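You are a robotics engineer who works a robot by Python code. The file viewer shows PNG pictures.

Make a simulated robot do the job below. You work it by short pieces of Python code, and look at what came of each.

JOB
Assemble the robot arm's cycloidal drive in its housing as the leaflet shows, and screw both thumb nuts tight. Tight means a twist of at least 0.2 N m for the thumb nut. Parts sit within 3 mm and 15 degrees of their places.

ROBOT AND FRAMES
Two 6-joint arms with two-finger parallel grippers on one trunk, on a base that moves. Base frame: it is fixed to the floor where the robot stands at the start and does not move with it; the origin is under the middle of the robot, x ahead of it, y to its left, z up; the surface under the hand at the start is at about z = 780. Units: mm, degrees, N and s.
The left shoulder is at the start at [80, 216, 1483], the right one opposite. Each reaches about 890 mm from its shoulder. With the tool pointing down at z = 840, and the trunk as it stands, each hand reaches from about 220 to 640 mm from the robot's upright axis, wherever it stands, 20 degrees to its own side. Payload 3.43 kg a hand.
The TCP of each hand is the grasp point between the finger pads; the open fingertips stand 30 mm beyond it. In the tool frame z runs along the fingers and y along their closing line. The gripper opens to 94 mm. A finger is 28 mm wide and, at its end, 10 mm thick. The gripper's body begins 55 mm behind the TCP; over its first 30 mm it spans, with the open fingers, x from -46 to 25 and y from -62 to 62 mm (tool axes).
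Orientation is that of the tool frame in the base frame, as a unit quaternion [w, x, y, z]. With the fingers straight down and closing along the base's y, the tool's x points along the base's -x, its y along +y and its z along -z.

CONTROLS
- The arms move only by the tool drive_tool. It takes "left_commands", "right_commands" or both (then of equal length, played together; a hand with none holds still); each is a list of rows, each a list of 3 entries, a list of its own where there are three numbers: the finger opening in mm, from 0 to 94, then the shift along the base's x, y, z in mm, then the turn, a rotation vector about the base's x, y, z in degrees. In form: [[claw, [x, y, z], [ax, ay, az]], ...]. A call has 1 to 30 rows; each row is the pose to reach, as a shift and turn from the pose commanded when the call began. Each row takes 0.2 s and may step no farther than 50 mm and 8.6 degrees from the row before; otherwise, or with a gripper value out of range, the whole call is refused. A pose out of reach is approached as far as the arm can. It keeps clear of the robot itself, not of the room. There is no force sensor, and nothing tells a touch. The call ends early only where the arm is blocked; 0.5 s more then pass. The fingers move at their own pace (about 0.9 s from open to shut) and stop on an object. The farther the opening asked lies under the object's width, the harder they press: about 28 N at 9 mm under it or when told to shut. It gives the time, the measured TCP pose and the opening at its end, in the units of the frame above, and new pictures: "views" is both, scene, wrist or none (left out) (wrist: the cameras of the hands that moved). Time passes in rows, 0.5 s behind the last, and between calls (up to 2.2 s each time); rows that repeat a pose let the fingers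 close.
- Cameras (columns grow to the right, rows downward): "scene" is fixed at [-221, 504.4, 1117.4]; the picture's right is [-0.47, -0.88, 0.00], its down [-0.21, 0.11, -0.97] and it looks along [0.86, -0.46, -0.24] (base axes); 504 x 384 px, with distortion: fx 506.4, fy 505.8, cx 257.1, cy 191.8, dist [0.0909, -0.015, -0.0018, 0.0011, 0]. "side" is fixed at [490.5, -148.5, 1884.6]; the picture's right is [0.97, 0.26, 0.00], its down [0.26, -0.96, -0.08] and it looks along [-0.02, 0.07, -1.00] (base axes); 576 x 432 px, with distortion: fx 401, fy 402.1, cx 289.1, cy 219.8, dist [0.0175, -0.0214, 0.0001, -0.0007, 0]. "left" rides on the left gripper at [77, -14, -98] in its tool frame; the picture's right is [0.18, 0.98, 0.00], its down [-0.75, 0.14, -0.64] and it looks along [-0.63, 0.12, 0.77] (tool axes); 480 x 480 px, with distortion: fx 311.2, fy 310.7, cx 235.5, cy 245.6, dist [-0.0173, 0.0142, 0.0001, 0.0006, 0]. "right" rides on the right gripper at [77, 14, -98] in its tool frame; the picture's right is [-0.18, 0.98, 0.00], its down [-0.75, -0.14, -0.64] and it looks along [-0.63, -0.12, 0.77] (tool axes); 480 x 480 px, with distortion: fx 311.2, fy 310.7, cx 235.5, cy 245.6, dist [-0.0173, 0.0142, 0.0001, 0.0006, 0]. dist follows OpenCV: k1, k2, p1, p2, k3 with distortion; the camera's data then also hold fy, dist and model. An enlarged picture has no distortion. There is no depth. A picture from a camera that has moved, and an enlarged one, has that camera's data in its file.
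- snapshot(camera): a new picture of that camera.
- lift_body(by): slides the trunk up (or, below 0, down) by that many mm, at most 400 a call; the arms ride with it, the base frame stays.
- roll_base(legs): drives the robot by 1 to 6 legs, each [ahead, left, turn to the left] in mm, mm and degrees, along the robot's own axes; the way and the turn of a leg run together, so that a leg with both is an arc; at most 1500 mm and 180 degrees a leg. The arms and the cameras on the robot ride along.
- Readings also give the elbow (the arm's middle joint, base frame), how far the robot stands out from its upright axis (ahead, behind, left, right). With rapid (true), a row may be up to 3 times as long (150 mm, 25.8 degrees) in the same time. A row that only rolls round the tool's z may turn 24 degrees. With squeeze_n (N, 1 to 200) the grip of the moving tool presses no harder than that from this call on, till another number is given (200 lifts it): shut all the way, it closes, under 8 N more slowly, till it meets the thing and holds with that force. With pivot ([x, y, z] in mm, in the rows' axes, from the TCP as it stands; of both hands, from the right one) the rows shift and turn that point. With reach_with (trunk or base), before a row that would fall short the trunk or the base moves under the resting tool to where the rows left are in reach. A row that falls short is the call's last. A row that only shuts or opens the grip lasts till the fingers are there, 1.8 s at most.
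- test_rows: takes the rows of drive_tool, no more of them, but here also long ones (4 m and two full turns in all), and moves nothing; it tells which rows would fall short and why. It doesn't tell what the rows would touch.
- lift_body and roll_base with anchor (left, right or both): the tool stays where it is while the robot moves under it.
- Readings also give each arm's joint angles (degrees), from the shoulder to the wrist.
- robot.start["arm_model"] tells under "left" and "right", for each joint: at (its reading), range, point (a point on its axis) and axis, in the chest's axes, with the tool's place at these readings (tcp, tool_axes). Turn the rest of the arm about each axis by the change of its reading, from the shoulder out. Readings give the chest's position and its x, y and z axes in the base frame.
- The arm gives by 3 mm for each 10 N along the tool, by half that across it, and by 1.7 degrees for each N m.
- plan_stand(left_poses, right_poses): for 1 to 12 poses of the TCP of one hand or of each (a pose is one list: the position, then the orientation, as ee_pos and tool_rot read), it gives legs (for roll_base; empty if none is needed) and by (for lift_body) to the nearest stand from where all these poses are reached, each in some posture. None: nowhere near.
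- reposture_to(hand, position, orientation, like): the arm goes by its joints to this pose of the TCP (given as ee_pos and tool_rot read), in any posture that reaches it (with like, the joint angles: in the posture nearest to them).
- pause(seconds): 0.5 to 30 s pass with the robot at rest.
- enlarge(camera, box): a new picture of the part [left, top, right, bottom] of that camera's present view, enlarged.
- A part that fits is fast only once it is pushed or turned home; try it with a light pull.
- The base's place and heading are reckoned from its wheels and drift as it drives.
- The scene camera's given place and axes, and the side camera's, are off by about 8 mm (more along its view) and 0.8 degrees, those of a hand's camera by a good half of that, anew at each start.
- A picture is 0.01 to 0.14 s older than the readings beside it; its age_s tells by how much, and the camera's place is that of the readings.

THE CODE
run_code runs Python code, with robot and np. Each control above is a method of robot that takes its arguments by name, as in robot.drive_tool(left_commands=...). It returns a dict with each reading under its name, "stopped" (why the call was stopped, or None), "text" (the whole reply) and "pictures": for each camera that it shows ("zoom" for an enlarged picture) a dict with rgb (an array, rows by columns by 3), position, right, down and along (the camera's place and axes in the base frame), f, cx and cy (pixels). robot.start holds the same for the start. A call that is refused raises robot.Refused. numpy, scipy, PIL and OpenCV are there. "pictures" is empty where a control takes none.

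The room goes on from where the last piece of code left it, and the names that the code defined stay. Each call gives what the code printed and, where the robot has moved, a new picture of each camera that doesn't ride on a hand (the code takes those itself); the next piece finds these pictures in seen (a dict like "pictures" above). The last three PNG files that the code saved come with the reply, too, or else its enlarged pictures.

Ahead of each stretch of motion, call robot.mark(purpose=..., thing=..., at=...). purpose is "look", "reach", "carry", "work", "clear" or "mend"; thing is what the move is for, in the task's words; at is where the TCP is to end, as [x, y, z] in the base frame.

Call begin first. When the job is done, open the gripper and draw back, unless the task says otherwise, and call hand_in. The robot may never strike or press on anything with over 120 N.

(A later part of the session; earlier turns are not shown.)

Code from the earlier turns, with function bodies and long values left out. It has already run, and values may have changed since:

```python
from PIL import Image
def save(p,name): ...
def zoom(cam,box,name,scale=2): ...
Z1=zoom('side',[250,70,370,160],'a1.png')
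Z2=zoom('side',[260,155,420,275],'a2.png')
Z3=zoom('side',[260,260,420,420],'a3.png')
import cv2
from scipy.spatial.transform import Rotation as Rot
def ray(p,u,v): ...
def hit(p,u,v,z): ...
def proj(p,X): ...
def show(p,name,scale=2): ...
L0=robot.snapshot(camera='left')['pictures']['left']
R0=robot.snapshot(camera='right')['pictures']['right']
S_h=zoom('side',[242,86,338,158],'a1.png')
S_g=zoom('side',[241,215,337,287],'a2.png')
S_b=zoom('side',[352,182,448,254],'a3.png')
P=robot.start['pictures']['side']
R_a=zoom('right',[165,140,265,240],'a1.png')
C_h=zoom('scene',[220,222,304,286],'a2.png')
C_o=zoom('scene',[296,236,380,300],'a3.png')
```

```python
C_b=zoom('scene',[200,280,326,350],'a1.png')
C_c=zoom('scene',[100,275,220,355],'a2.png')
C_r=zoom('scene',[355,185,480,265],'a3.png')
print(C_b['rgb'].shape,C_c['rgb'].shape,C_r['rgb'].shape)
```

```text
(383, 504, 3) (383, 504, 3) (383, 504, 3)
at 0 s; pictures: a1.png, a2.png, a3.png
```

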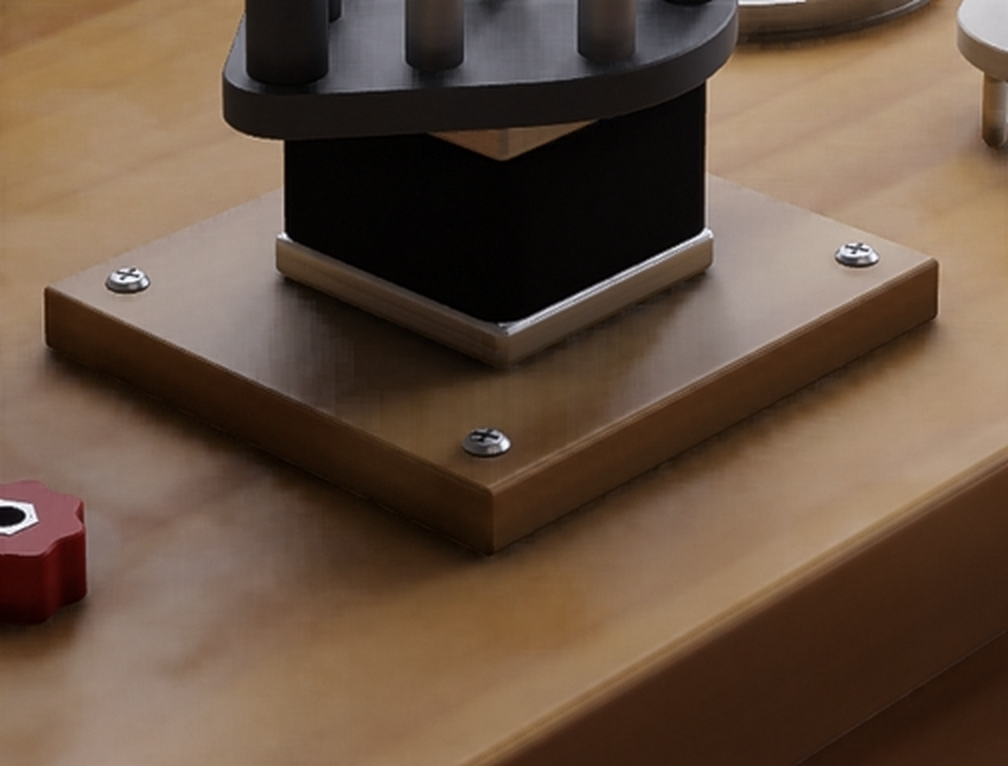

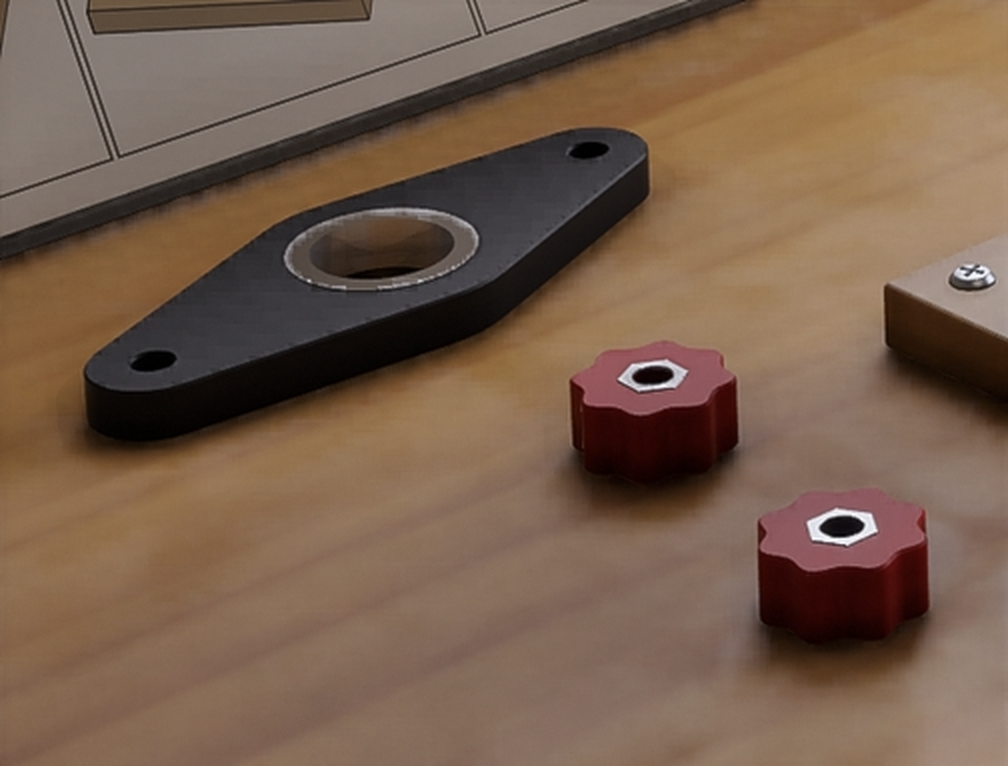

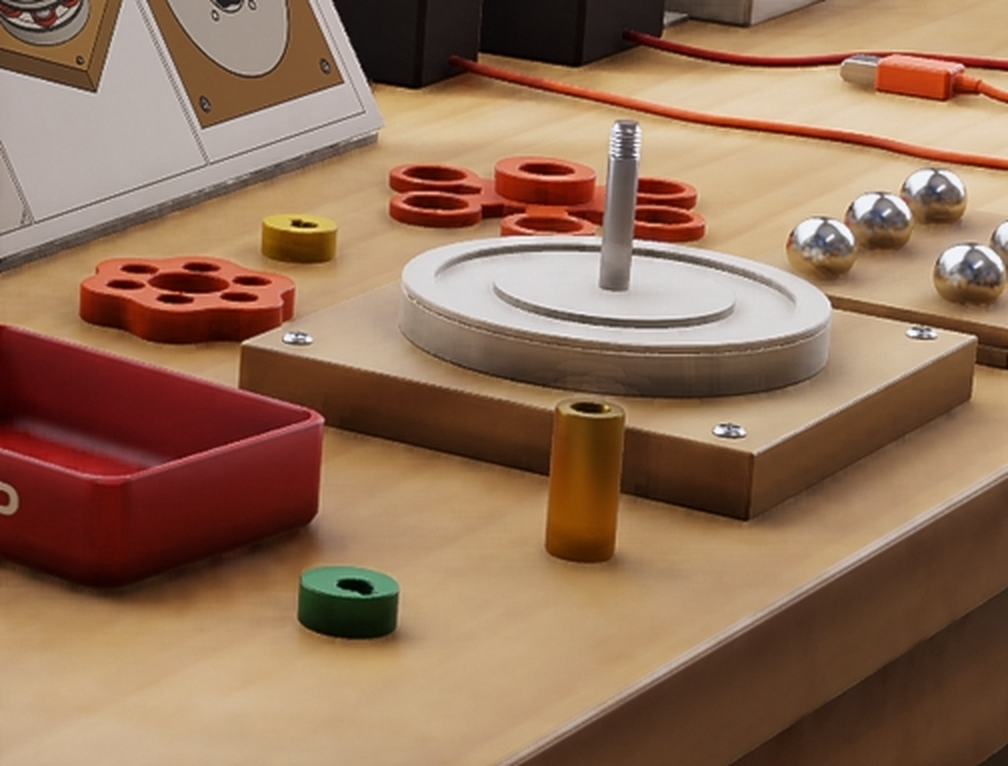

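```python
S_c=zoom('side',[272,55,368,127],'a1.png')
L_c=zoom('left',[270,0,420,150],'a2.png')
L_w=zoom('left',[0,0,130,130],'a3.png')
```

```text
at 0 s; pictures: a1.png, a2.png, a3.png
```

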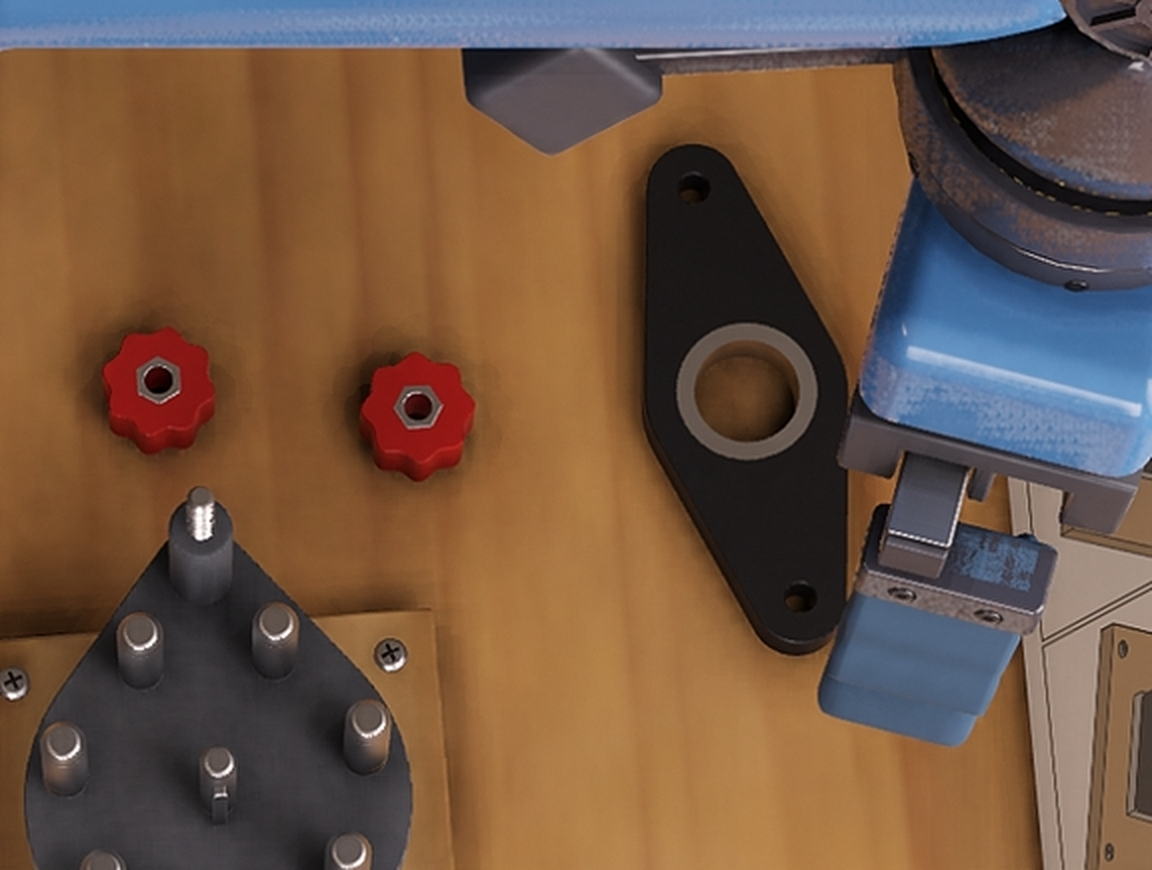

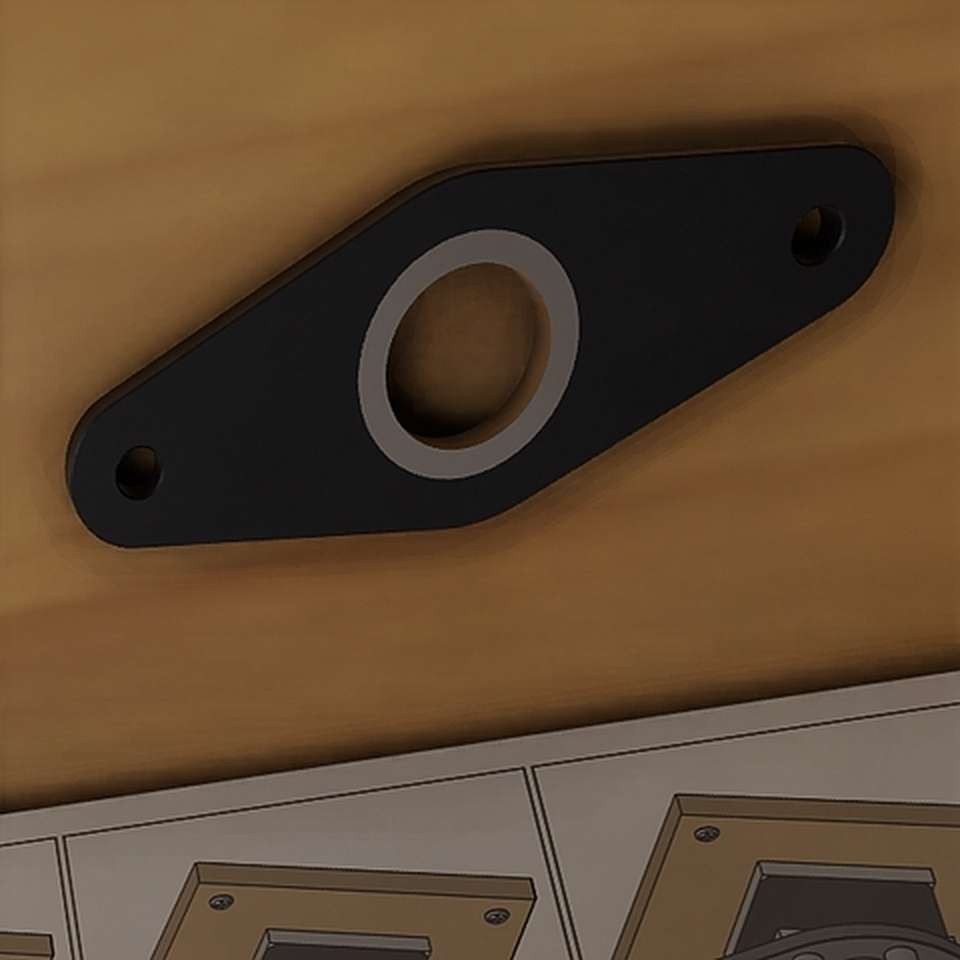

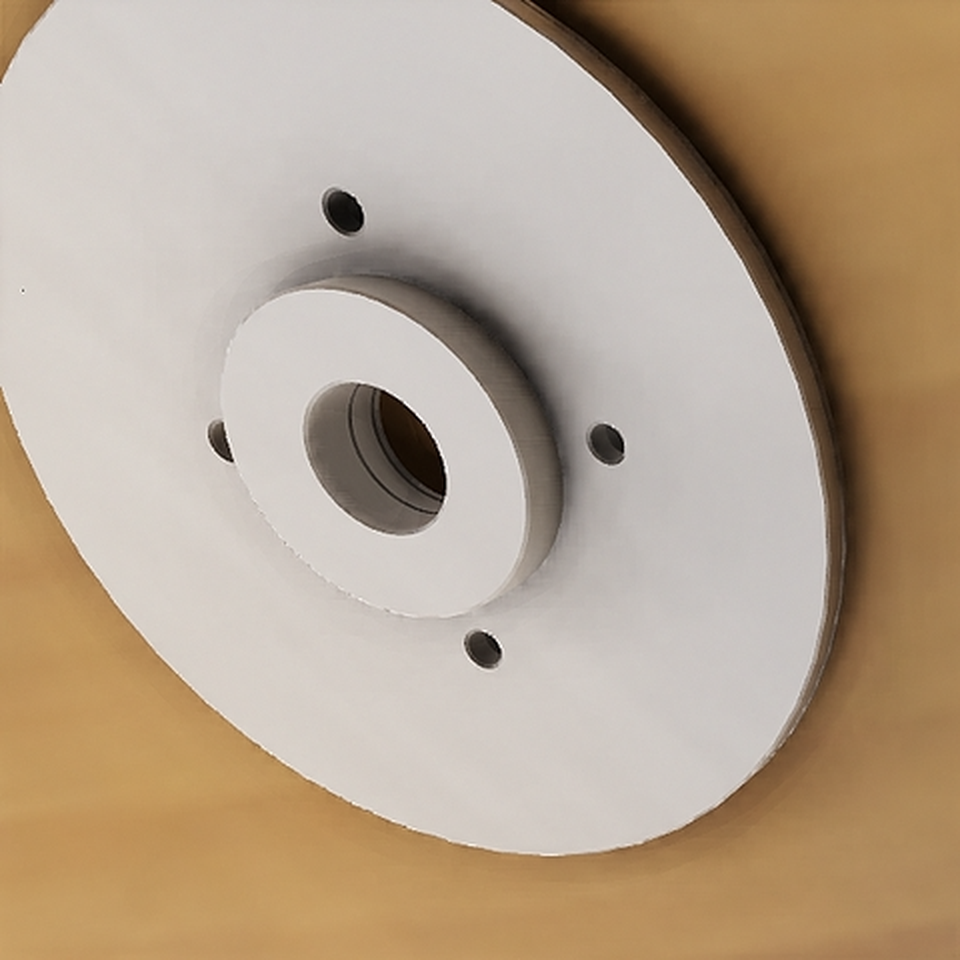

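```python
S_o=zoom('side',[268,150,364,222],'a1.png')
S_y=zoom('side',[278,305,398,395],'a2.png')
R_t=zoom('right',[0,10,260,230],'a3.png')
```

```text
at 0 s; pictures: a1.png, a2.png, a3.png
```

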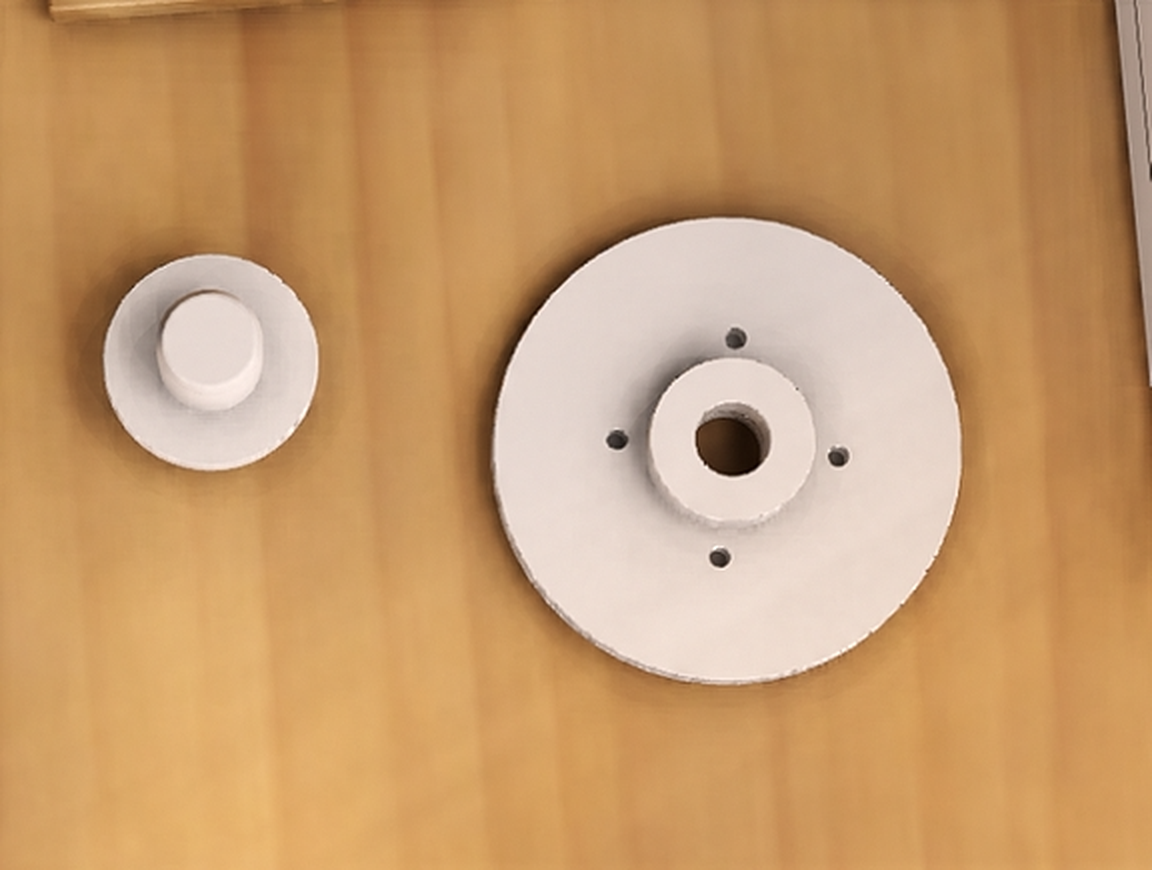

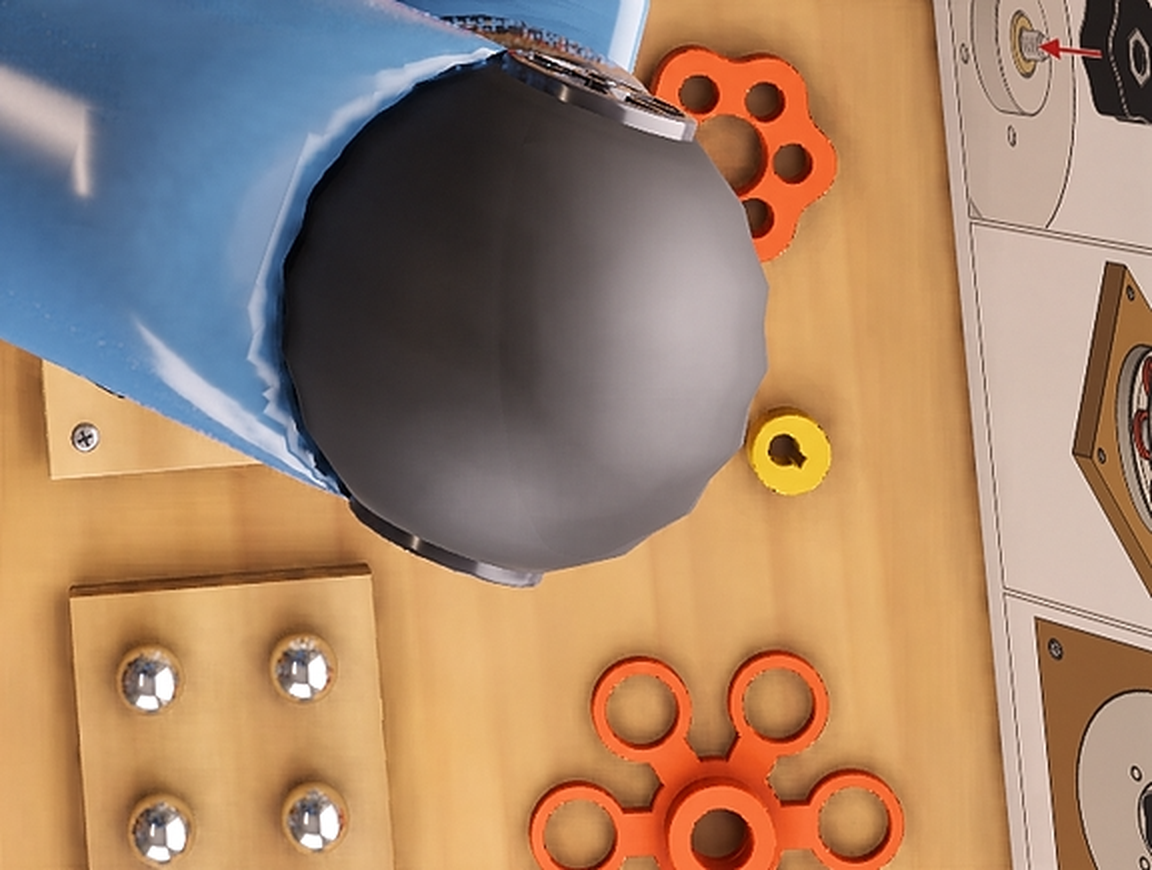

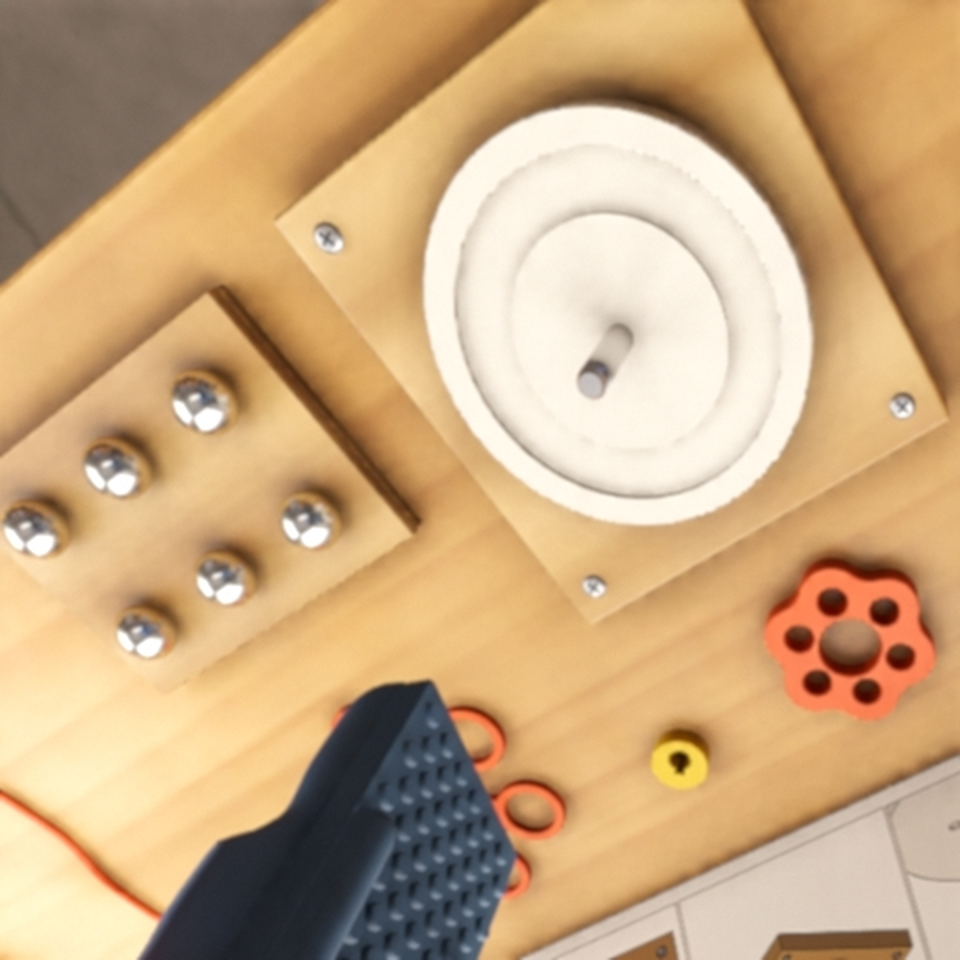

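```python
C_f=zoom('scene',[130,50,255,150],'a1.png')
L_f1=zoom('left',[40,135,190,295],'a2.png')
L_f2=zoom('left',[300,175,450,335],'a3.png')
```

```text
at 0 s; pictures: a1.png, a2.png, a3.png
```

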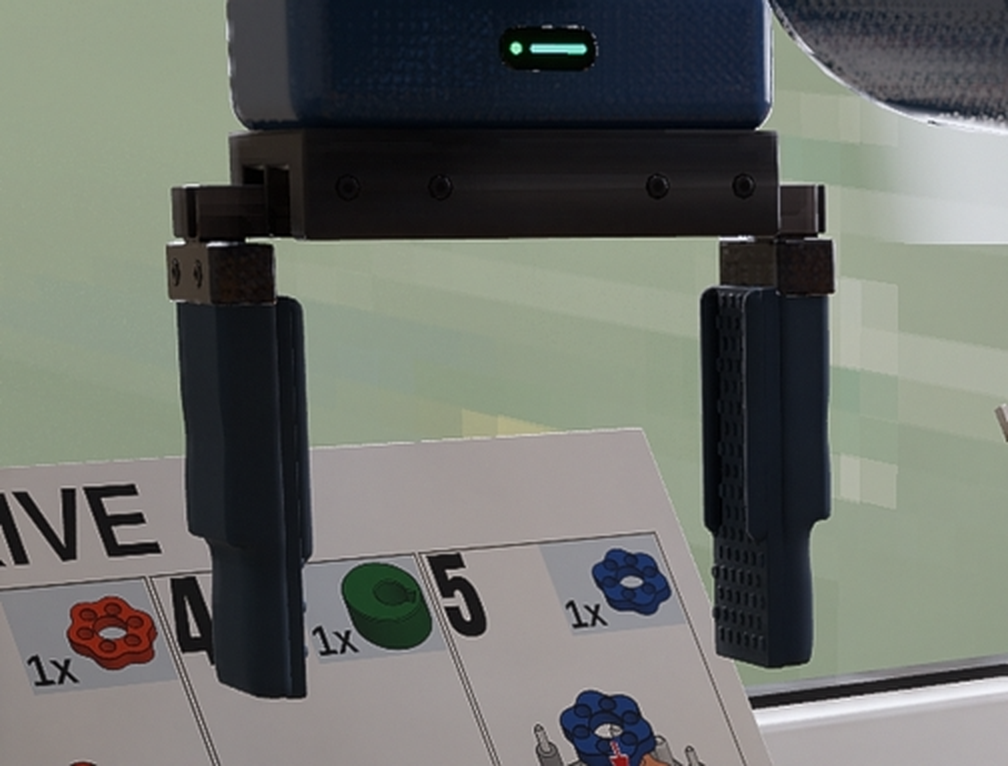

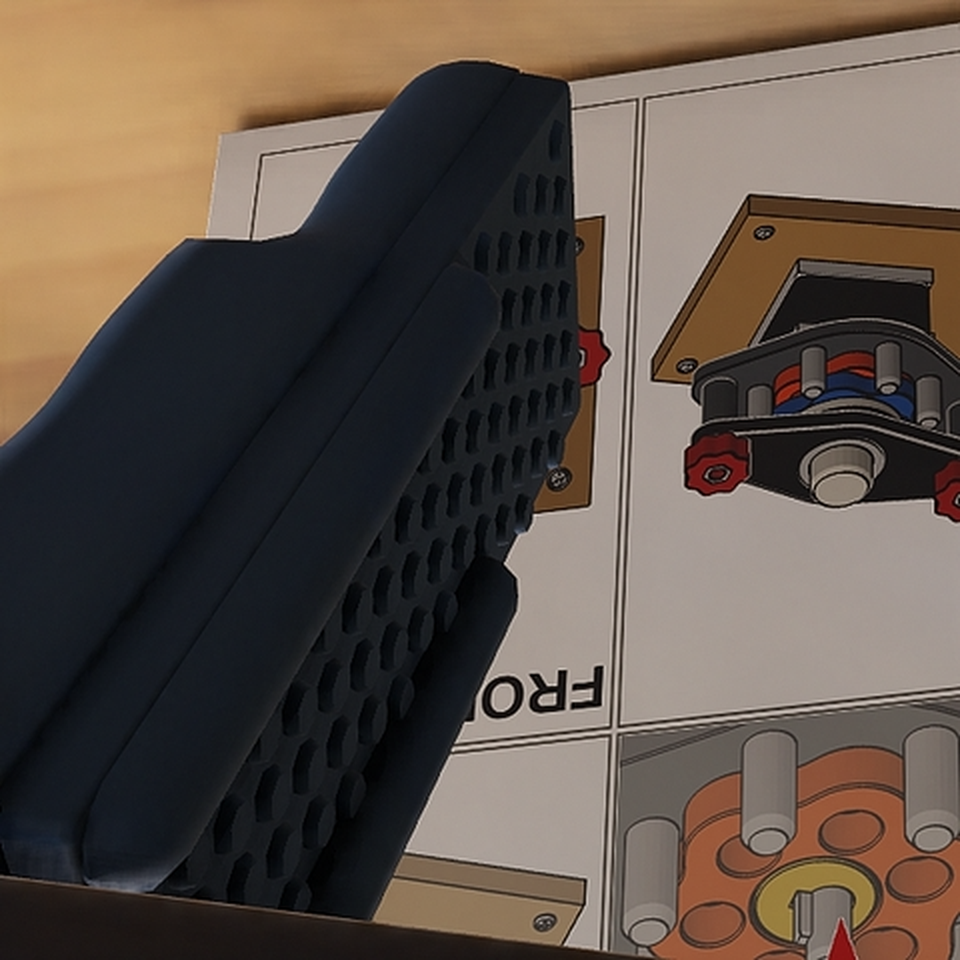

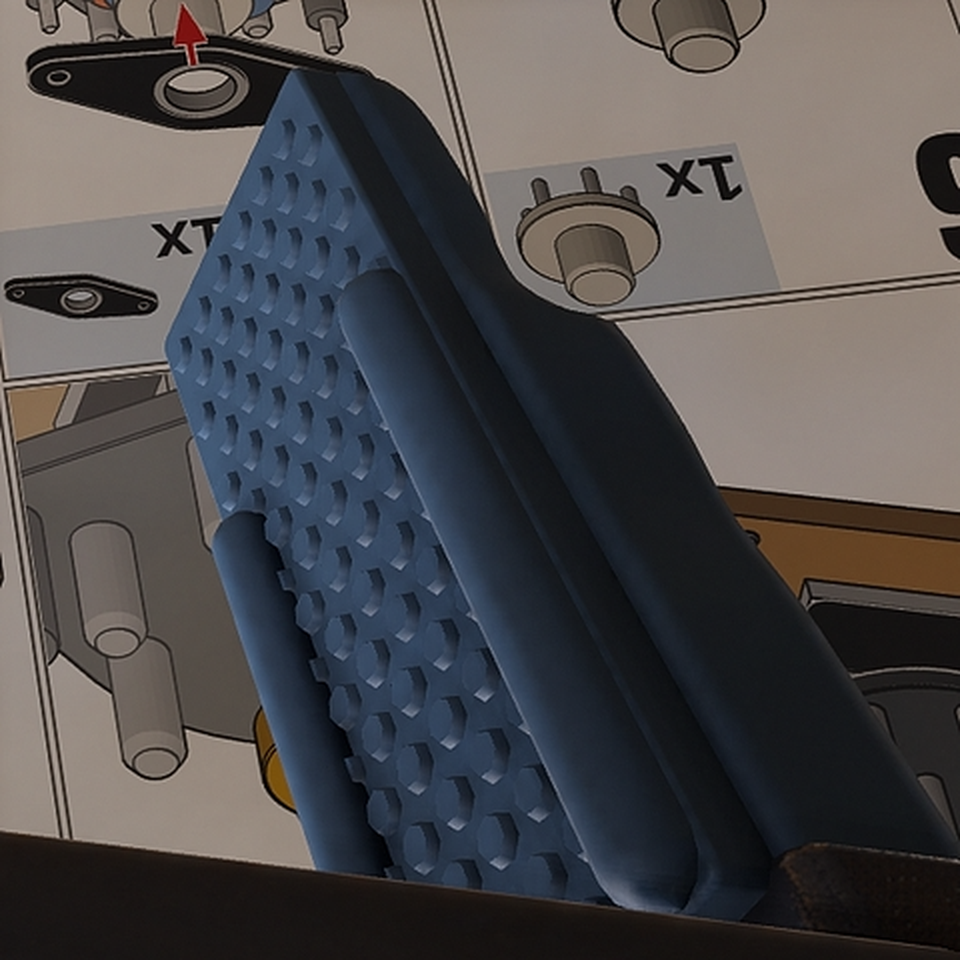

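```python
C_g=zoom('scene',[370,35,480,120],'a1.png')
R_f1=zoom('right',[20,175,180,335],'a2.png')
R_f2=zoom('right',[300,135,460,295],'a3.png')
```

```text
at 0 s; pictures: a1.png, a2.png, a3.png
```

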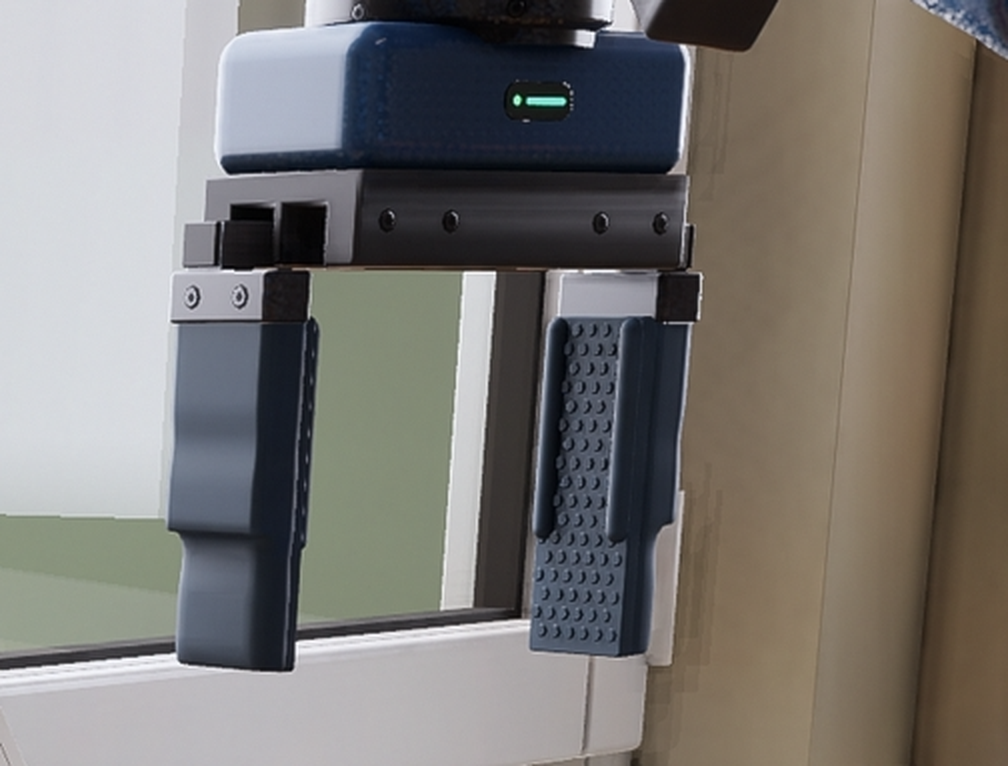

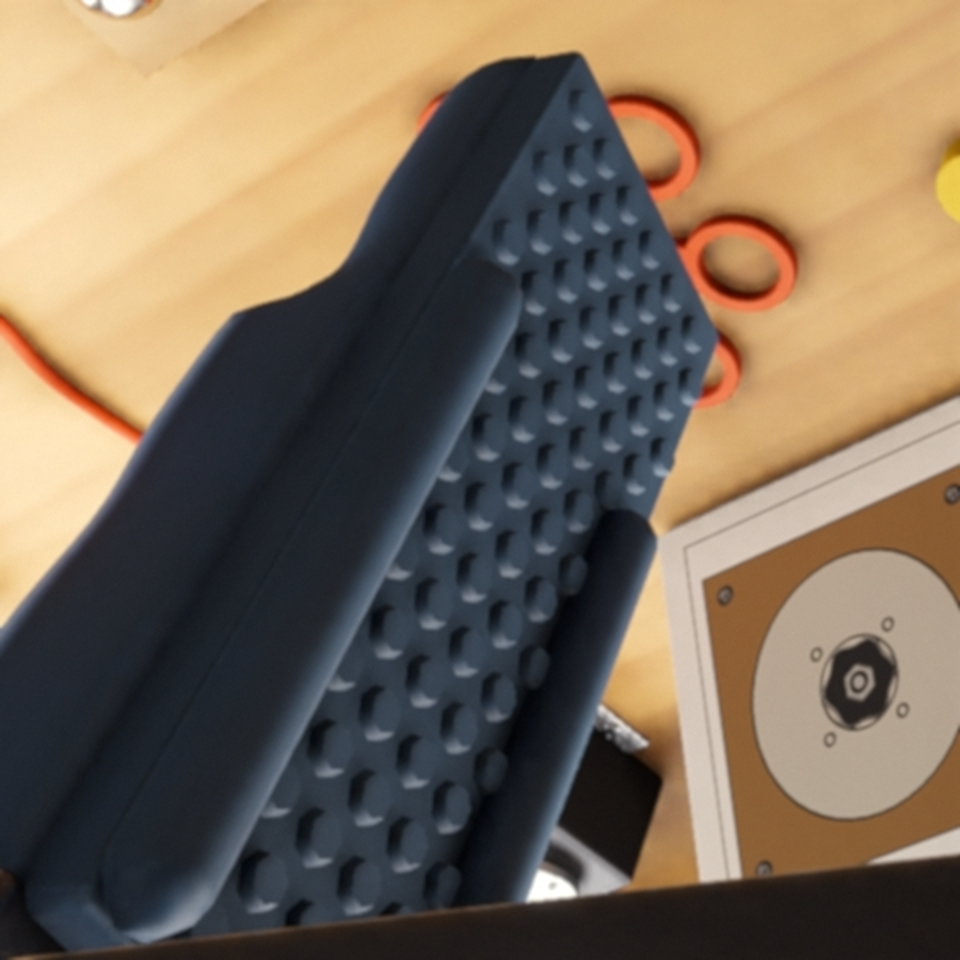

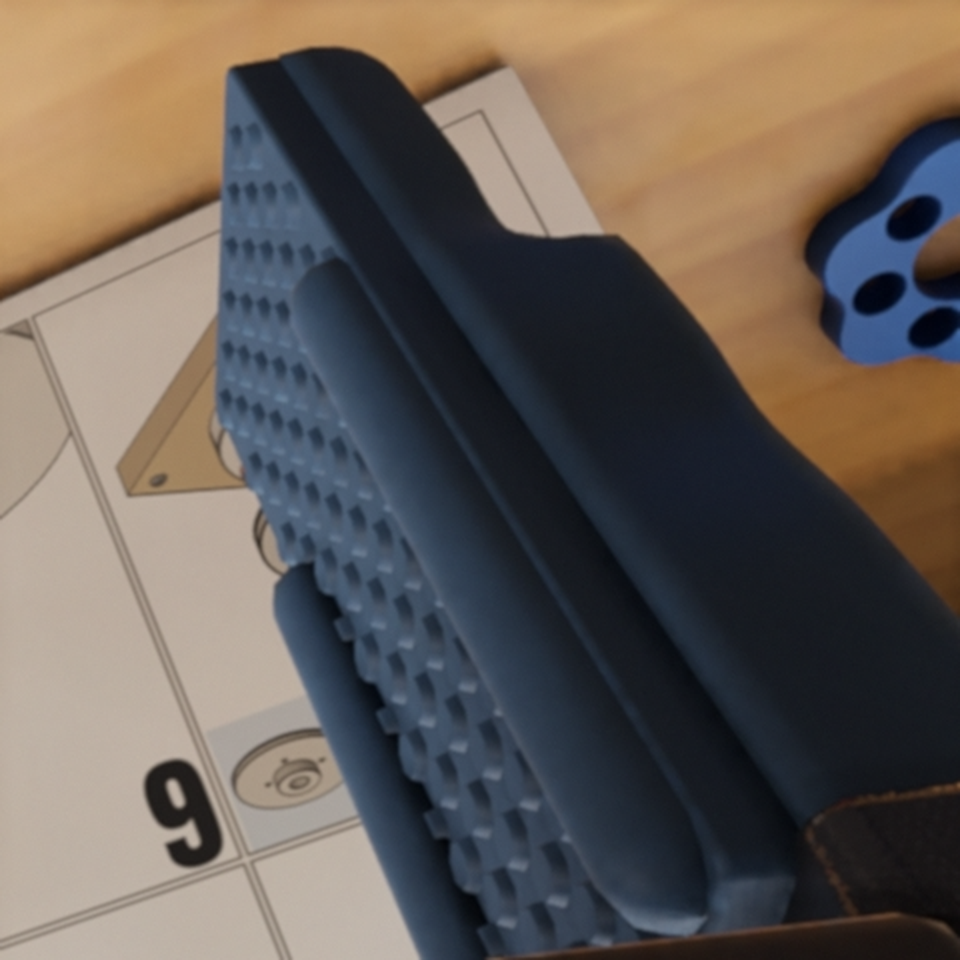

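```python
for cam in ['left','right','left']:
    r=robot.snapshot(camera=cam); print(r.keys()); print(r['text']); p=r['pictures'][cam]; print(p['position'],p['right'],p['down'],p['along'])
for k,v in robot.start['pictures'].items(): print(k,{a:b for a,b in v.items() if a!='rgb'})
print(robot.start['left_ee_pos'],robot.start['left_tool_rot'],robot.start['right_ee_pos'],robot.start['right_tool_rot'])
r=robot.test_rows(right_commands=[[94,[160,-100,-250],[0,0,0]]]); print(r)
print([m for m in dir(robot) if not m.startswith('_')])
```

```text
dict_keys(['stopped', 'text', 'taken', 'pictures'])
taken
[ 454.3  213.4 1142.5] [-1.852e-01  9.827e-01 -1.000e-04] [0.7534 0.142  0.6421] [ 0.6309  0.1188 -0.7666]
dict_keys(['stopped', 'text', 'taken', 'pictures'])
taken
[ 507.4 -243.3 1166.6] [0.1849 0.9828 0.0011] [ 0.7546 -0.1427  0.6406] [ 0.6297 -0.1176 -0.7679]
dict_keys(['stopped', 'text', 'taken', 'pictures'])
taken
[ 454.3  213.4 1142.5] [-1.852e-01  9.827e-01 -1.000e-04] [0.7534 0.142  0.6421] [ 0.6309  0.1188 -0.7666]
scene {'position': array([-221. ,  504.4, 1117.4]), 'right': array([-0.471 , -0.8821,  0.    ]), 'down': array([-0.2079,  0.111 , -0.9718]), 'along': array([ 0.8573, -0.4578, -0.2357]), 'f': 506.4, 'cx': 257.1, 'cy': 191.8, 'fy': 505.8, 'dist': array([ 0.0909, -0.015 , -0.0018,  0.0011,  0.    ]), 'model': 'radial', 'age_s': 0.066}
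right {'position': array([ 507.4, -243.3, 1166.6]), 'right': array([0.1849, 0.9828, 0.0011]), 'down': array([ 0.7546, -0.1427,  0.6406]), 'along': array([ 0.6297, -0.1176, -0.7679]), 'f': 311.2, 'cx': 235.5, 'cy': 245.6, 'fy': 310.7, 'dist': array([-0.0173,  0.0142,  0.0001,  0.0006,  0.    ]), 'model': 'radial', 'age_s': 0.029}
left {'position': array([ 454.3,  213.4, 1142.5]), 'right': array([-1.852e-01,  9.827e-01, -1.000e-04]), 'down': array([0.7534, 0.142 , 0.6421]), 'along': array([ 0.6309,  0.1188, -0.7666]), 'f': 311.2, 'cx': 235.5, 'cy': 245.6, 'fy': 310.7, 'dist': array([-0.0173,  0.0142,  0.0001,  0.0006,  0.    ]), 'model': 'radial', 'age_s': 0.02}
side {'position': array([ 490.5, -148.5, 1884.6]), 'right': array([0.9664, 0.257 , 0.    ]), 'down': array([ 0.2563, -0.9637, -0.0753]), 'along': array([-0.0193,  0.0727, -0.9972]), 'f': 401.0, 'cx': 289.1, 'cy': 219.8, 'fy': 402.1, 'dist': array([ 0.0175, -0.0214,  0.0001, -0.0007,  0.    ]), 'model': 'radial', 'age_s': 0.096}
[533.2, 228.1, 1044.1] [0.0, 0.001, 1.0, 0.0] [584.1, -257.8, 1068.4] [0.0, 0.0, 1.0, 0.0]
{'stopped': None, 'text': 'right hand would fall short: row 1 (row 1: the arm is stretched; short by 150.0 mm and 0.0 degrees; the last pose is in reach with the trunk moved by -400.0 mm; with reach_with the robot looks for a place from which the rows are in reach)', 'right hand would fall short': 'row 1 (row 1: the arm is stretched; short by 150.0 mm and 0.0 degrees; the last pose is in reach with the trunk moved by -400.0 mm; with reach_with the robot looks for a place from which the rows are in reach)', 'pictures': {}}
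['Refused', 'start']
at 0 s; pictures: scene, side
```

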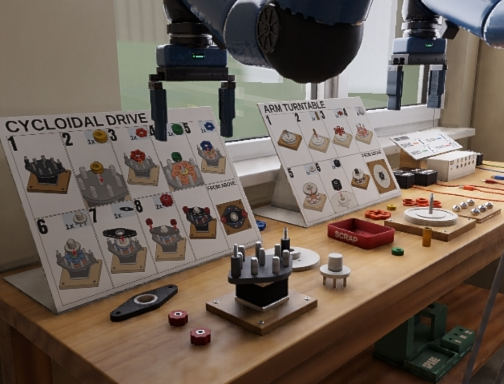

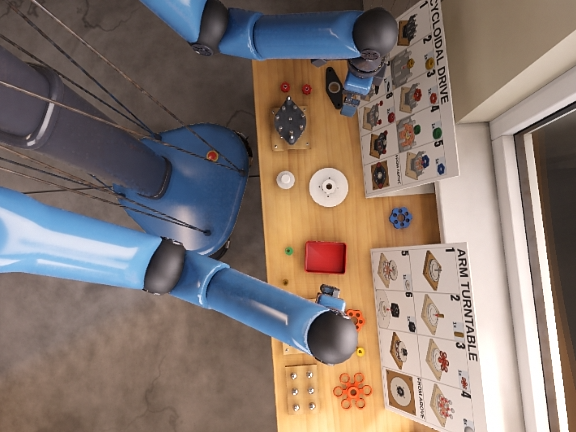

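```python
from scipy.optimize import least_squares
def q2R(q): return Rot.from_quat([q[1],q[2],q[3],q[0]]).as_matrix()
def rv(v): return Rot.from_rotvec(np.radians(v)).as_matrix()
def Rz(a): return rv([0,0,a])
RD=np.diag([-1.,1,-1])
def orth(M):
    u,s,vt=np.linalg.svd(M); return u@vt
def picR(p): return orth(np.stack([p['right'],p['down'],p['along']],1))
Mn=orth((RD@picR(L0)+np.diag([1,-1,1])@RD@picR(R0)@np.diag([-1,1,1]))/2)
NOM={'left':(Mn,np.array([77.2,-14.4,-98.2])),'right':(np.diag([1,-1,1])@Mn@np.diag([-1,1,1]),np.array([77.2,14.4,-98.2])),
     'scene':(picR(C_h),np.array(C_h['position'])),'side':(picR(S_h),np.array(S_h['position']))}
STOP={}
def addstop(name,hand,r,p=None):
    R=q2R(r[hand+'_tool_rot']); t=np.array(r[hand+'_ee_pos'],float)
    if p is not None:
        R2=picR(p)@NOM[hand][0].T; t2=np.array(p['position'])-R2@NOM[hand][1]
        print(name,'cam-vs-reading',(t2-t).round(2),np.degrees(Rot.from_matrix(R2@R.T).as_rotvec()).round(2))
        R=orth(R+R2); t=(t+t2)/2
    STOP[name]=dict(hand=hand,R=R,t=t,open=r[hand+'_opening'])
addstop('L0','left',robot.start,L0); addstop('R0','right',robot.start,R0)
def norm(p,U,V,s=2):
    u=(U+.5)/s-.5; v=(V+.5)/s-.5
    if 'dist' in p:
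        K=np.array([[p['f'],0,p['cx']],[0,p['fy'],p['cy']],[0,0,1]])
        return cv2.undistortPoints(np.array([[[u,v]]],float),K,np.array(p['dist']))[0,0]
    return np.array([(u-p['cx'])/p['f'],(v-p['cy'])/p['f']])
OBS=[]
def ob(view,p,sig=1.5,**pts):
    for n,(U,V) in pts.items(): OBS.append((view,n,norm(p,U,V),sig/2/p['f']))
def obg(view,p,stop,sig=2.0,**pts):
    for n,(U,V) in pts.items(): OBS.append((view,'G:'+stop+':'+n,norm(p,U,V),sig/2/p['f']))
ob('side',S_h,stA=(560,127),stB=(597,596),shaft=(578,390),P0=(590,548),P1=(708,480),P2=(728,348),P3=(636,250),P4=(499,260),P5=(422,369),P6=(463,497),s1=(373,312),s2=(750,283),s3=(783,695),s4=(403,723))
ob('scene',C_h,stA=(186,267),stB=(785,69),shaft=(501,321),P0=(692,269),P1=(460,244),P2=(258,288),P3=(232,371),P4=(410,434),P5=(668,421),P6=(789,345))
ob('scene',C_b,s1=(486,435),s2=(128,274),s4=(857,248))
ob('scene',C_c,capA=(154,361),capB=(588,150),capC=(382,248),nut1=(842,526),nut2=(653,375))
ob('side',S_c,capA=(694,187),capB=(800,596),capC=(747,391),nut1=(158,379),nut2=(418,405))
ob('L0',L_c,capA=(819,235),capB=(139,472),capC=(468,356))
ob('L0',L_w,w1=(343,211),w2=(606,443),w3=(483,649),wC=(374,459))
ob('side',S_o,w1=(617,439),w2=(736,338),w3=(838,456),wC=(732,439),outT=(210,338))
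ob('scene',C_o,outT=(476,233),w1=(43,294))
ob('scene',C_r,yel=(299,223),redC=(189,281),grn=(349,580),t1=(921,329),t2=(297,335),t4=(729,427),tS=(626,123),bush=(590,407))
ob('side',S_y,yel=(791,455),t1=(85,437),r2=(698,93),r3=(765,101),r4=(793,163))
ob('side',S_g,grn=(576,435),bush=(530,813))
ob('R0',R_t,t1=(328,238),t2=(902,406),t3=(594,587),tS=(592,383))
ob('R0',R_a,yel=(183,639),redC=(626,333),r2=(714,240),r3=(757,358),r4=(669,447))
obg('L0',L_f1,'L0',nm=(567,82),fm=(579,410)); obg('L0',L_f2,'L0',np_=(292,70),fp=(165,347))
obg('R0',R_f1,'R0',nm=(578,53),fm=(718,337)); obg('R0',R_f2,'R0',np_=(230,69),fp=(216,415))
obg('scene',C_f,'L0',np_=(305,696),nm=(769,666),fm=(716,654),p2=(347,186),p1=(440,186),m1=(657,185),m2=(743,185))
obg('scene',C_g,'R0',np_=(293,670),nm=(619,655),fm=(531,648),p2=(387,219),p1=(451,220),m1=(601,222),m2=(660,222))
obg('L0',L0,'L0',m2=(61,639),m1=(272,663),p1=(729,713),p2=(896,731))
obg('R0',R0,'R0',m1=(151,733),p1=(639,687),p2=(870,666))
X={}
for c in NOM: X['c_'+c]=np.zeros(6)
X['H']=np.array([405,182,-71,35,860,59,885,860.])  # x,y,yaw,Rpin,zpin,Rstud,zstud,zshaft
X['G']=np.array([13.5,1,30,20,24,43,-65.])
def toolpose(X,s):
    S=STOP[s]; d=X['s_'+s]; return rv(d[3:])@S['R'],S['t']+d[:3]
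def mount(X,c):
    R,t=NOM[c]; d=X['c_'+c]; return R@rv(d[3:]),t+R@d[:3]
def campose(X,view):
    if view in('scene','side'): return mount(X,view)
    R,t=toolpose(X,view); Rm,tm=mount(X,STOP[view]['hand']); return R@Rm,t+R@tm
def gpoint(X,n,op):
    w,dl,zt,xs,y1,y2,zs=X['G']; h=op/2+dl
    return np.array({'nm':(w,-h,zt),'fm':(-w,-h,zt),'np_':(w,h,zt),'fp':(-w,h,zt),'p1':(xs,y1,zs),'p2':(xs,y2,zs),'m1':(xs,-y1,zs),'m2':(xs,-y2,zs)}[n])
def point(X,n):
    x,y,a,Rp,zp,Rs,zs,zsh=X['H']
    def pol(r,an,z): return np.array([x+r*np.cos(np.radians(an)),y+r*np.sin(np.radians(an)),z])
    if n=='shaft': return pol(0,0,zsh)
    if n=='stB': return pol(Rs,a,zs)
    if n=='stA': return pol(Rs,a+180,zs)
    if n[0]=='P' and len(n)==2: return pol(Rp,a+360/7*int(n[1]),zp)
    if n.startswith('G:'):
        _,s,g=n.split(':'); R,t=toolpose(X,s); return t+R@gpoint(X,g,STOP[s]['open'])
    return X['p_'+n]
SAMEZ=[['s1','s2','s3','s4','t1','t2','t3','t4'],['capA','capB'],['nut1','nut2'],['w1','w2','w3'],['redC','r2','r3','r4'],['yel','grn']]
def solve(verbose=True):
    for s in STOP: X.setdefault('s_'+s,np.zeros(6))
    for view,n,xy,sg in OBS:
        try: point(X,n)
        except KeyError:
            R,t=campose(X,view); d=R@np.r_[xy,1]; X['p_'+n]=t+d*(795-t[2])/d[2]
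    keys=list(X); idx=np.cumsum([0]+[len(X[k]) for k in keys])
    def un(v): return {k:v[idx[i]:idx[i+1]] for i,k in enumerate(keys)}
    def res(v):
        Y=un(v); out=[]; cp={}
        for view,n,xy,sg in OBS:
            if view not in cp: cp[view]=campose(Y,view)
            R,t=cp[view]; q=R.T@(point(Y,n)-t); out.append((q[:2]/q[2]-xy)/sg)
        for c in NOM:
            k=1 if c in('scene','side') else .55
            out.append(Y['c_'+c]/(k*np.array([5,5,8,.5,.5,.5])))
        for s in STOP: out.append(Y['s_'+s]/np.array(STOP[s].get('sig',[.6,.6,.6,.1,.1,.1])))
        out.append((Y['G'][:3]-[14,1,30])/[1,2,.4])
        for g in SAMEZ:
            z=np.array([Y['p_'+n][2] for n in g if 'p_'+n in Y]); out.append((z-z.mean())/.1)
        return np.concatenate(out)
    s=least_squares(res,np.concatenate([X[k] for k in keys]),loss='soft_l1',f_scale=2,x_scale='jac')
    X.update(un(s.x)); r=res(s.x)[:2*len(OBS)].reshape(-1,2)
    print('rms',np.sqrt((r**2).mean()).round(2),[(OBS[i][0],OBS[i][1],r[i].round(1).tolist()) for i in range(len(OBS)) if np.abs(r[i]).max()>2.5])
    if verbose:
        for k in keys: print(k,X[k].round(2))
np.set_printoptions(suppress=True,linewidth=160)
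solve()
```

```text
L0 cam-vs-reading [-1.62 -0.22  0.28] [ 0.04 -0.05  0.12]
R0 cam-vs-reading [ 0.42  0.18 -0.08] [0.04 0.05 0.01]
rms 0.82 [('scene', 'P3', [-2.8, 1.2]), ('scene', 'yel', [0.2, -2.9]), ('scene', 't1', [0.6, 5.2]), ('scene', 't2', [-0.2, 5.4]), ('R0', 'G:R0:fp', [-0.0, -3.1])]
c_left [ 1.05  1.51  3.62 -0.12 -0.31 -0.15]
c_right [ 2.72  0.54  8.1  -0.48  0.26 -0.5 ]
c_scene [-2.21 -3.51 26.01  0.22 -1.05 -0.02]
c_side [-0.55  5.71 -0.79  0.47 -0.16 -0.09]
H [401.56 181.88 -70.8   33.86 869.31  50.93 890.71 871.24]
G [ 13.73   0.99  29.98  24.58  21.56  39.36 -64.17]
s_L0 [0.08 0.28 0.94 0.11 0.   0.05]
s_R0 [-0.18 -0.19 -1.    0.03 -0.05 -0.03]
p_s1 [343.98 213.44 794.62]
p_s2 [426.75 242.54 794.62]
p_s3 [459.1  149.85 794.64]
p_s4 [376.02 121.19 794.6 ]
p_capA [466.83 371.31 789.71]
p_capB [515.49 281.87 789.66]
p_capC [491.04 326.59 789.93]
p_nut1 [357.5  292.51 793.26]
p_nut2 [417.68 302.02 793.24]
p_w1 [521.63  44.74 788.35]
p_w2 [542.21  74.48 788.37]
p_w3 [571.87  53.96 788.37]
p_wC [546.74  49.29 800.76]
p_outT [427.34  36.02 827.65]
p_yel [ 739.46 -357.1   788.02]
p_redC [ 702.09 -283.12  787.7 ]
p_grn [ 486.79 -148.54  788.1 ]
p_t1 [ 549.1  -402.46  794.69]
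p_t2 [ 621.9  -251.92  794.69]
p_t4 [ 516.09 -297.08  794.64]
p_tS [ 584.76 -326.23  854.24]
p_bush [ 498.52 -231.37  814.37]
p_r2 [ 690.66 -268.79  787.7 ]
p_r3 [ 709.06 -265.92  787.7 ]
p_r4 [ 720.65 -280.38  787.7 ]
p_t3 [ 661.18 -363.62  794.64]
at 0 s; pictures: none, as the robot has not moved
```

```python
SAMEZ[0]=['s1','s2','s3','s4']; SAMEZ.append(['t1','t2','t3','t4'])
solve()
def cal(p,view):
    R,t=campose(X,view); q=dict(p); q.update(position=t,right=R[:,0],down=R[:,1],along=R[:,2]); return q
def H2(p,U,V,z): return hit(p,(U+.5)/2-.5,(V+.5)/2-.5,z)
def zat(p,U,V,xy):
    o,d=ray(p,(U+.5)/2-.5,(V+.5)/2-.5); s=((np.array(xy[:2])-o[:2])@d[:2])/(d[:2]@d[:2]); return o+s*d
def circ(c,r,z=None,n=90):
    a=np.linspace(0,2*np.pi,n+1); z=c[2] if z is None else z
    return np.stack([c[0]+r*np.cos(a),c[1]+r*np.sin(a),np.full(n+1,z)],1)
def overlay(p,curves,name,scale=2,gain=1.0,col=(0,255,255)):
    im=np.asarray(Image.fromarray(np.asarray(p['rgb']).astype(np.uint8)).resize((p['rgb'].shape[1]*scale,p['rgb'].shape[0]*scale),Image.LANCZOS)).copy()
    if gain!=1: im=(255*(im/255.)**(1/gain)).astype(np.uint8)
    for c in curves:
        uv=(proj(p,c)+.5)*scale-.5
        for u in uv: cv2.circle(im,tuple(np.round(u*16).astype(int).tolist()),10,col,-1,cv2.LINE_AA,4)
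    Image.fromarray(im).save(name)
ch=cal(C_h,'scene'); cb=cal(C_b,'scene'); cc=cal(C_c,'scene'); co=cal(C_o,'scene')
def mmpp(p,P): return (np.array(P)-p['position'])@p['along']/p['f']/2
P4=point(X,'P4'); sh=point(X,'shaft'); sA=point(X,'stA'); sB=point(X,'stB')
print('pin dia',(456-367)*mmpp(ch,P4),'shaft',(537-468)*mmpp(ch,sh),'post',(252-129)*mmpp(ch,sA),'stud',(214-163)*mmpp(ch,sA))
print('plate z',zat(ch,411,628,P4),zat(ch,502,520,sh),zat(ch,192,643,sA),'post top',zat(ch,190,410,sA),zat(ch,784,199,sB),'key top',zat(ch,540,358,sh+[1.5,-4.5,0]))
c1=H2(cb,492,489,X['p_s1'][2]-2.5); print('board corner',c1,zat(cb,492,554,c1))
oT=X['p_outT']; print('out hub dia',(565-383)*mmpp(co,oT),'flange',(655-286)*mmpp(co,oT),'flange top',zat(co,471,401,oT),'flange bot',zat(co,470,445,oT),'pin tips',zat(co,463,590,oT),'pin dia',(481-442)*mmpp(co,oT),'pin span',(584-342)*mmpp(co,oT))
print('nut dia',(930-757)*mmpp(cc,X['p_nut1']))
```

```text
rms 0.48 [('scene', 'P3', [-2.8, 0.6]), ('R0', 'G:R0:fp', [-0.1, -3.1])]
c_left [ 1.09  1.59  3.5  -0.1  -0.34 -0.18]
c_right [ 2.73  0.6   7.97 -0.47  0.26 -0.5 ]
c_scene [-1.33  1.18 25.56  0.5  -1.08 -0.17]
c_side [-1.49  4.98  1.21  0.39 -0.11 -0.11]
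H [401.61 181.14 -70.7   33.9  867.88  51.03 889.27 869.81]
G [ 13.74   1.03  29.95  24.56  21.58  39.4  -64.26]
s_L0 [ 0.19  0.24 -0.13 -0.03  0.    0.06]
s_R0 [-0.26 -0.16  0.17  0.01 -0.05 -0.03]
p_s1 [344.1  212.48 792.82]
p_s2 [426.91 241.65 792.84]
p_s3 [459.17 149.2  792.84]
p_s4 [376.32 120.19 792.85]
p_capA [466.78 370.57 787.92]
p_capB [515.6  281.1  787.92]
p_capC [491.06 325.84 788.2 ]
p_nut1 [357.49 291.62 791.3 ]
p_nut2 [417.75 301.17 791.3 ]
p_w1 [521.67  43.93 788.06]
p_w2 [542.22  73.67 788.07]
p_w3 [571.87  53.16 788.07]
p_wC [546.77  48.5  800.4 ]
p_outT [427.45  35.2  827.03]
p_yel [ 739.3  -357.18  789.23]
p_redC [ 701.57 -283.08  789.7 ]
p_grn [ 486.8  -149.05  789.25]
p_t1 [ 548.64 -401.5   798.94]
p_t2 [ 620.82 -251.46  798.92]
p_t4 [ 509.47 -290.12  798.93]
p_tS [ 584.49 -326.15  855.98]
p_bush [ 498.56 -231.72  815.35]
p_r2 [ 690.14 -268.81  789.7 ]
p_r3 [ 708.5  -265.94  789.7 ]
p_r4 [ 720.07 -280.38  789.69]
p_t3 [ 659.8  -362.69  798.93]
pin dia 10.017042716357357 shaft 8.118089120035847 post 13.653534529102721 stud 5.661221634018202
plate z [377.64221361 205.11006517 844.5551625 ] [401.54959667 181.01251593 844.92288784] [384.69491746 229.18198499 844.70395061] post top [384.66068644 229.10664183 872.48514362] [418.4677617  132.95228654 872.53598975] key top [402.49126471 175.46076077 863.98816863]
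board corner [331.63709763 217.97149895 790.32489085] [331.63486719 217.96721373 778.80876865]
out hub dia 24.311682175842886 flange 49.29126770816497 flange top [427.30668959  35.00849042 803.13248757] flange bot [427.26250107  34.94827404 796.82577478] pin tips [427.40883207  35.14777462 775.85184628] pin dia 5.209646180537761 pin span 32.326522453593284
nut dia 25.96296679039086
at 0 s; pictures: none, as the robot has not moved
```

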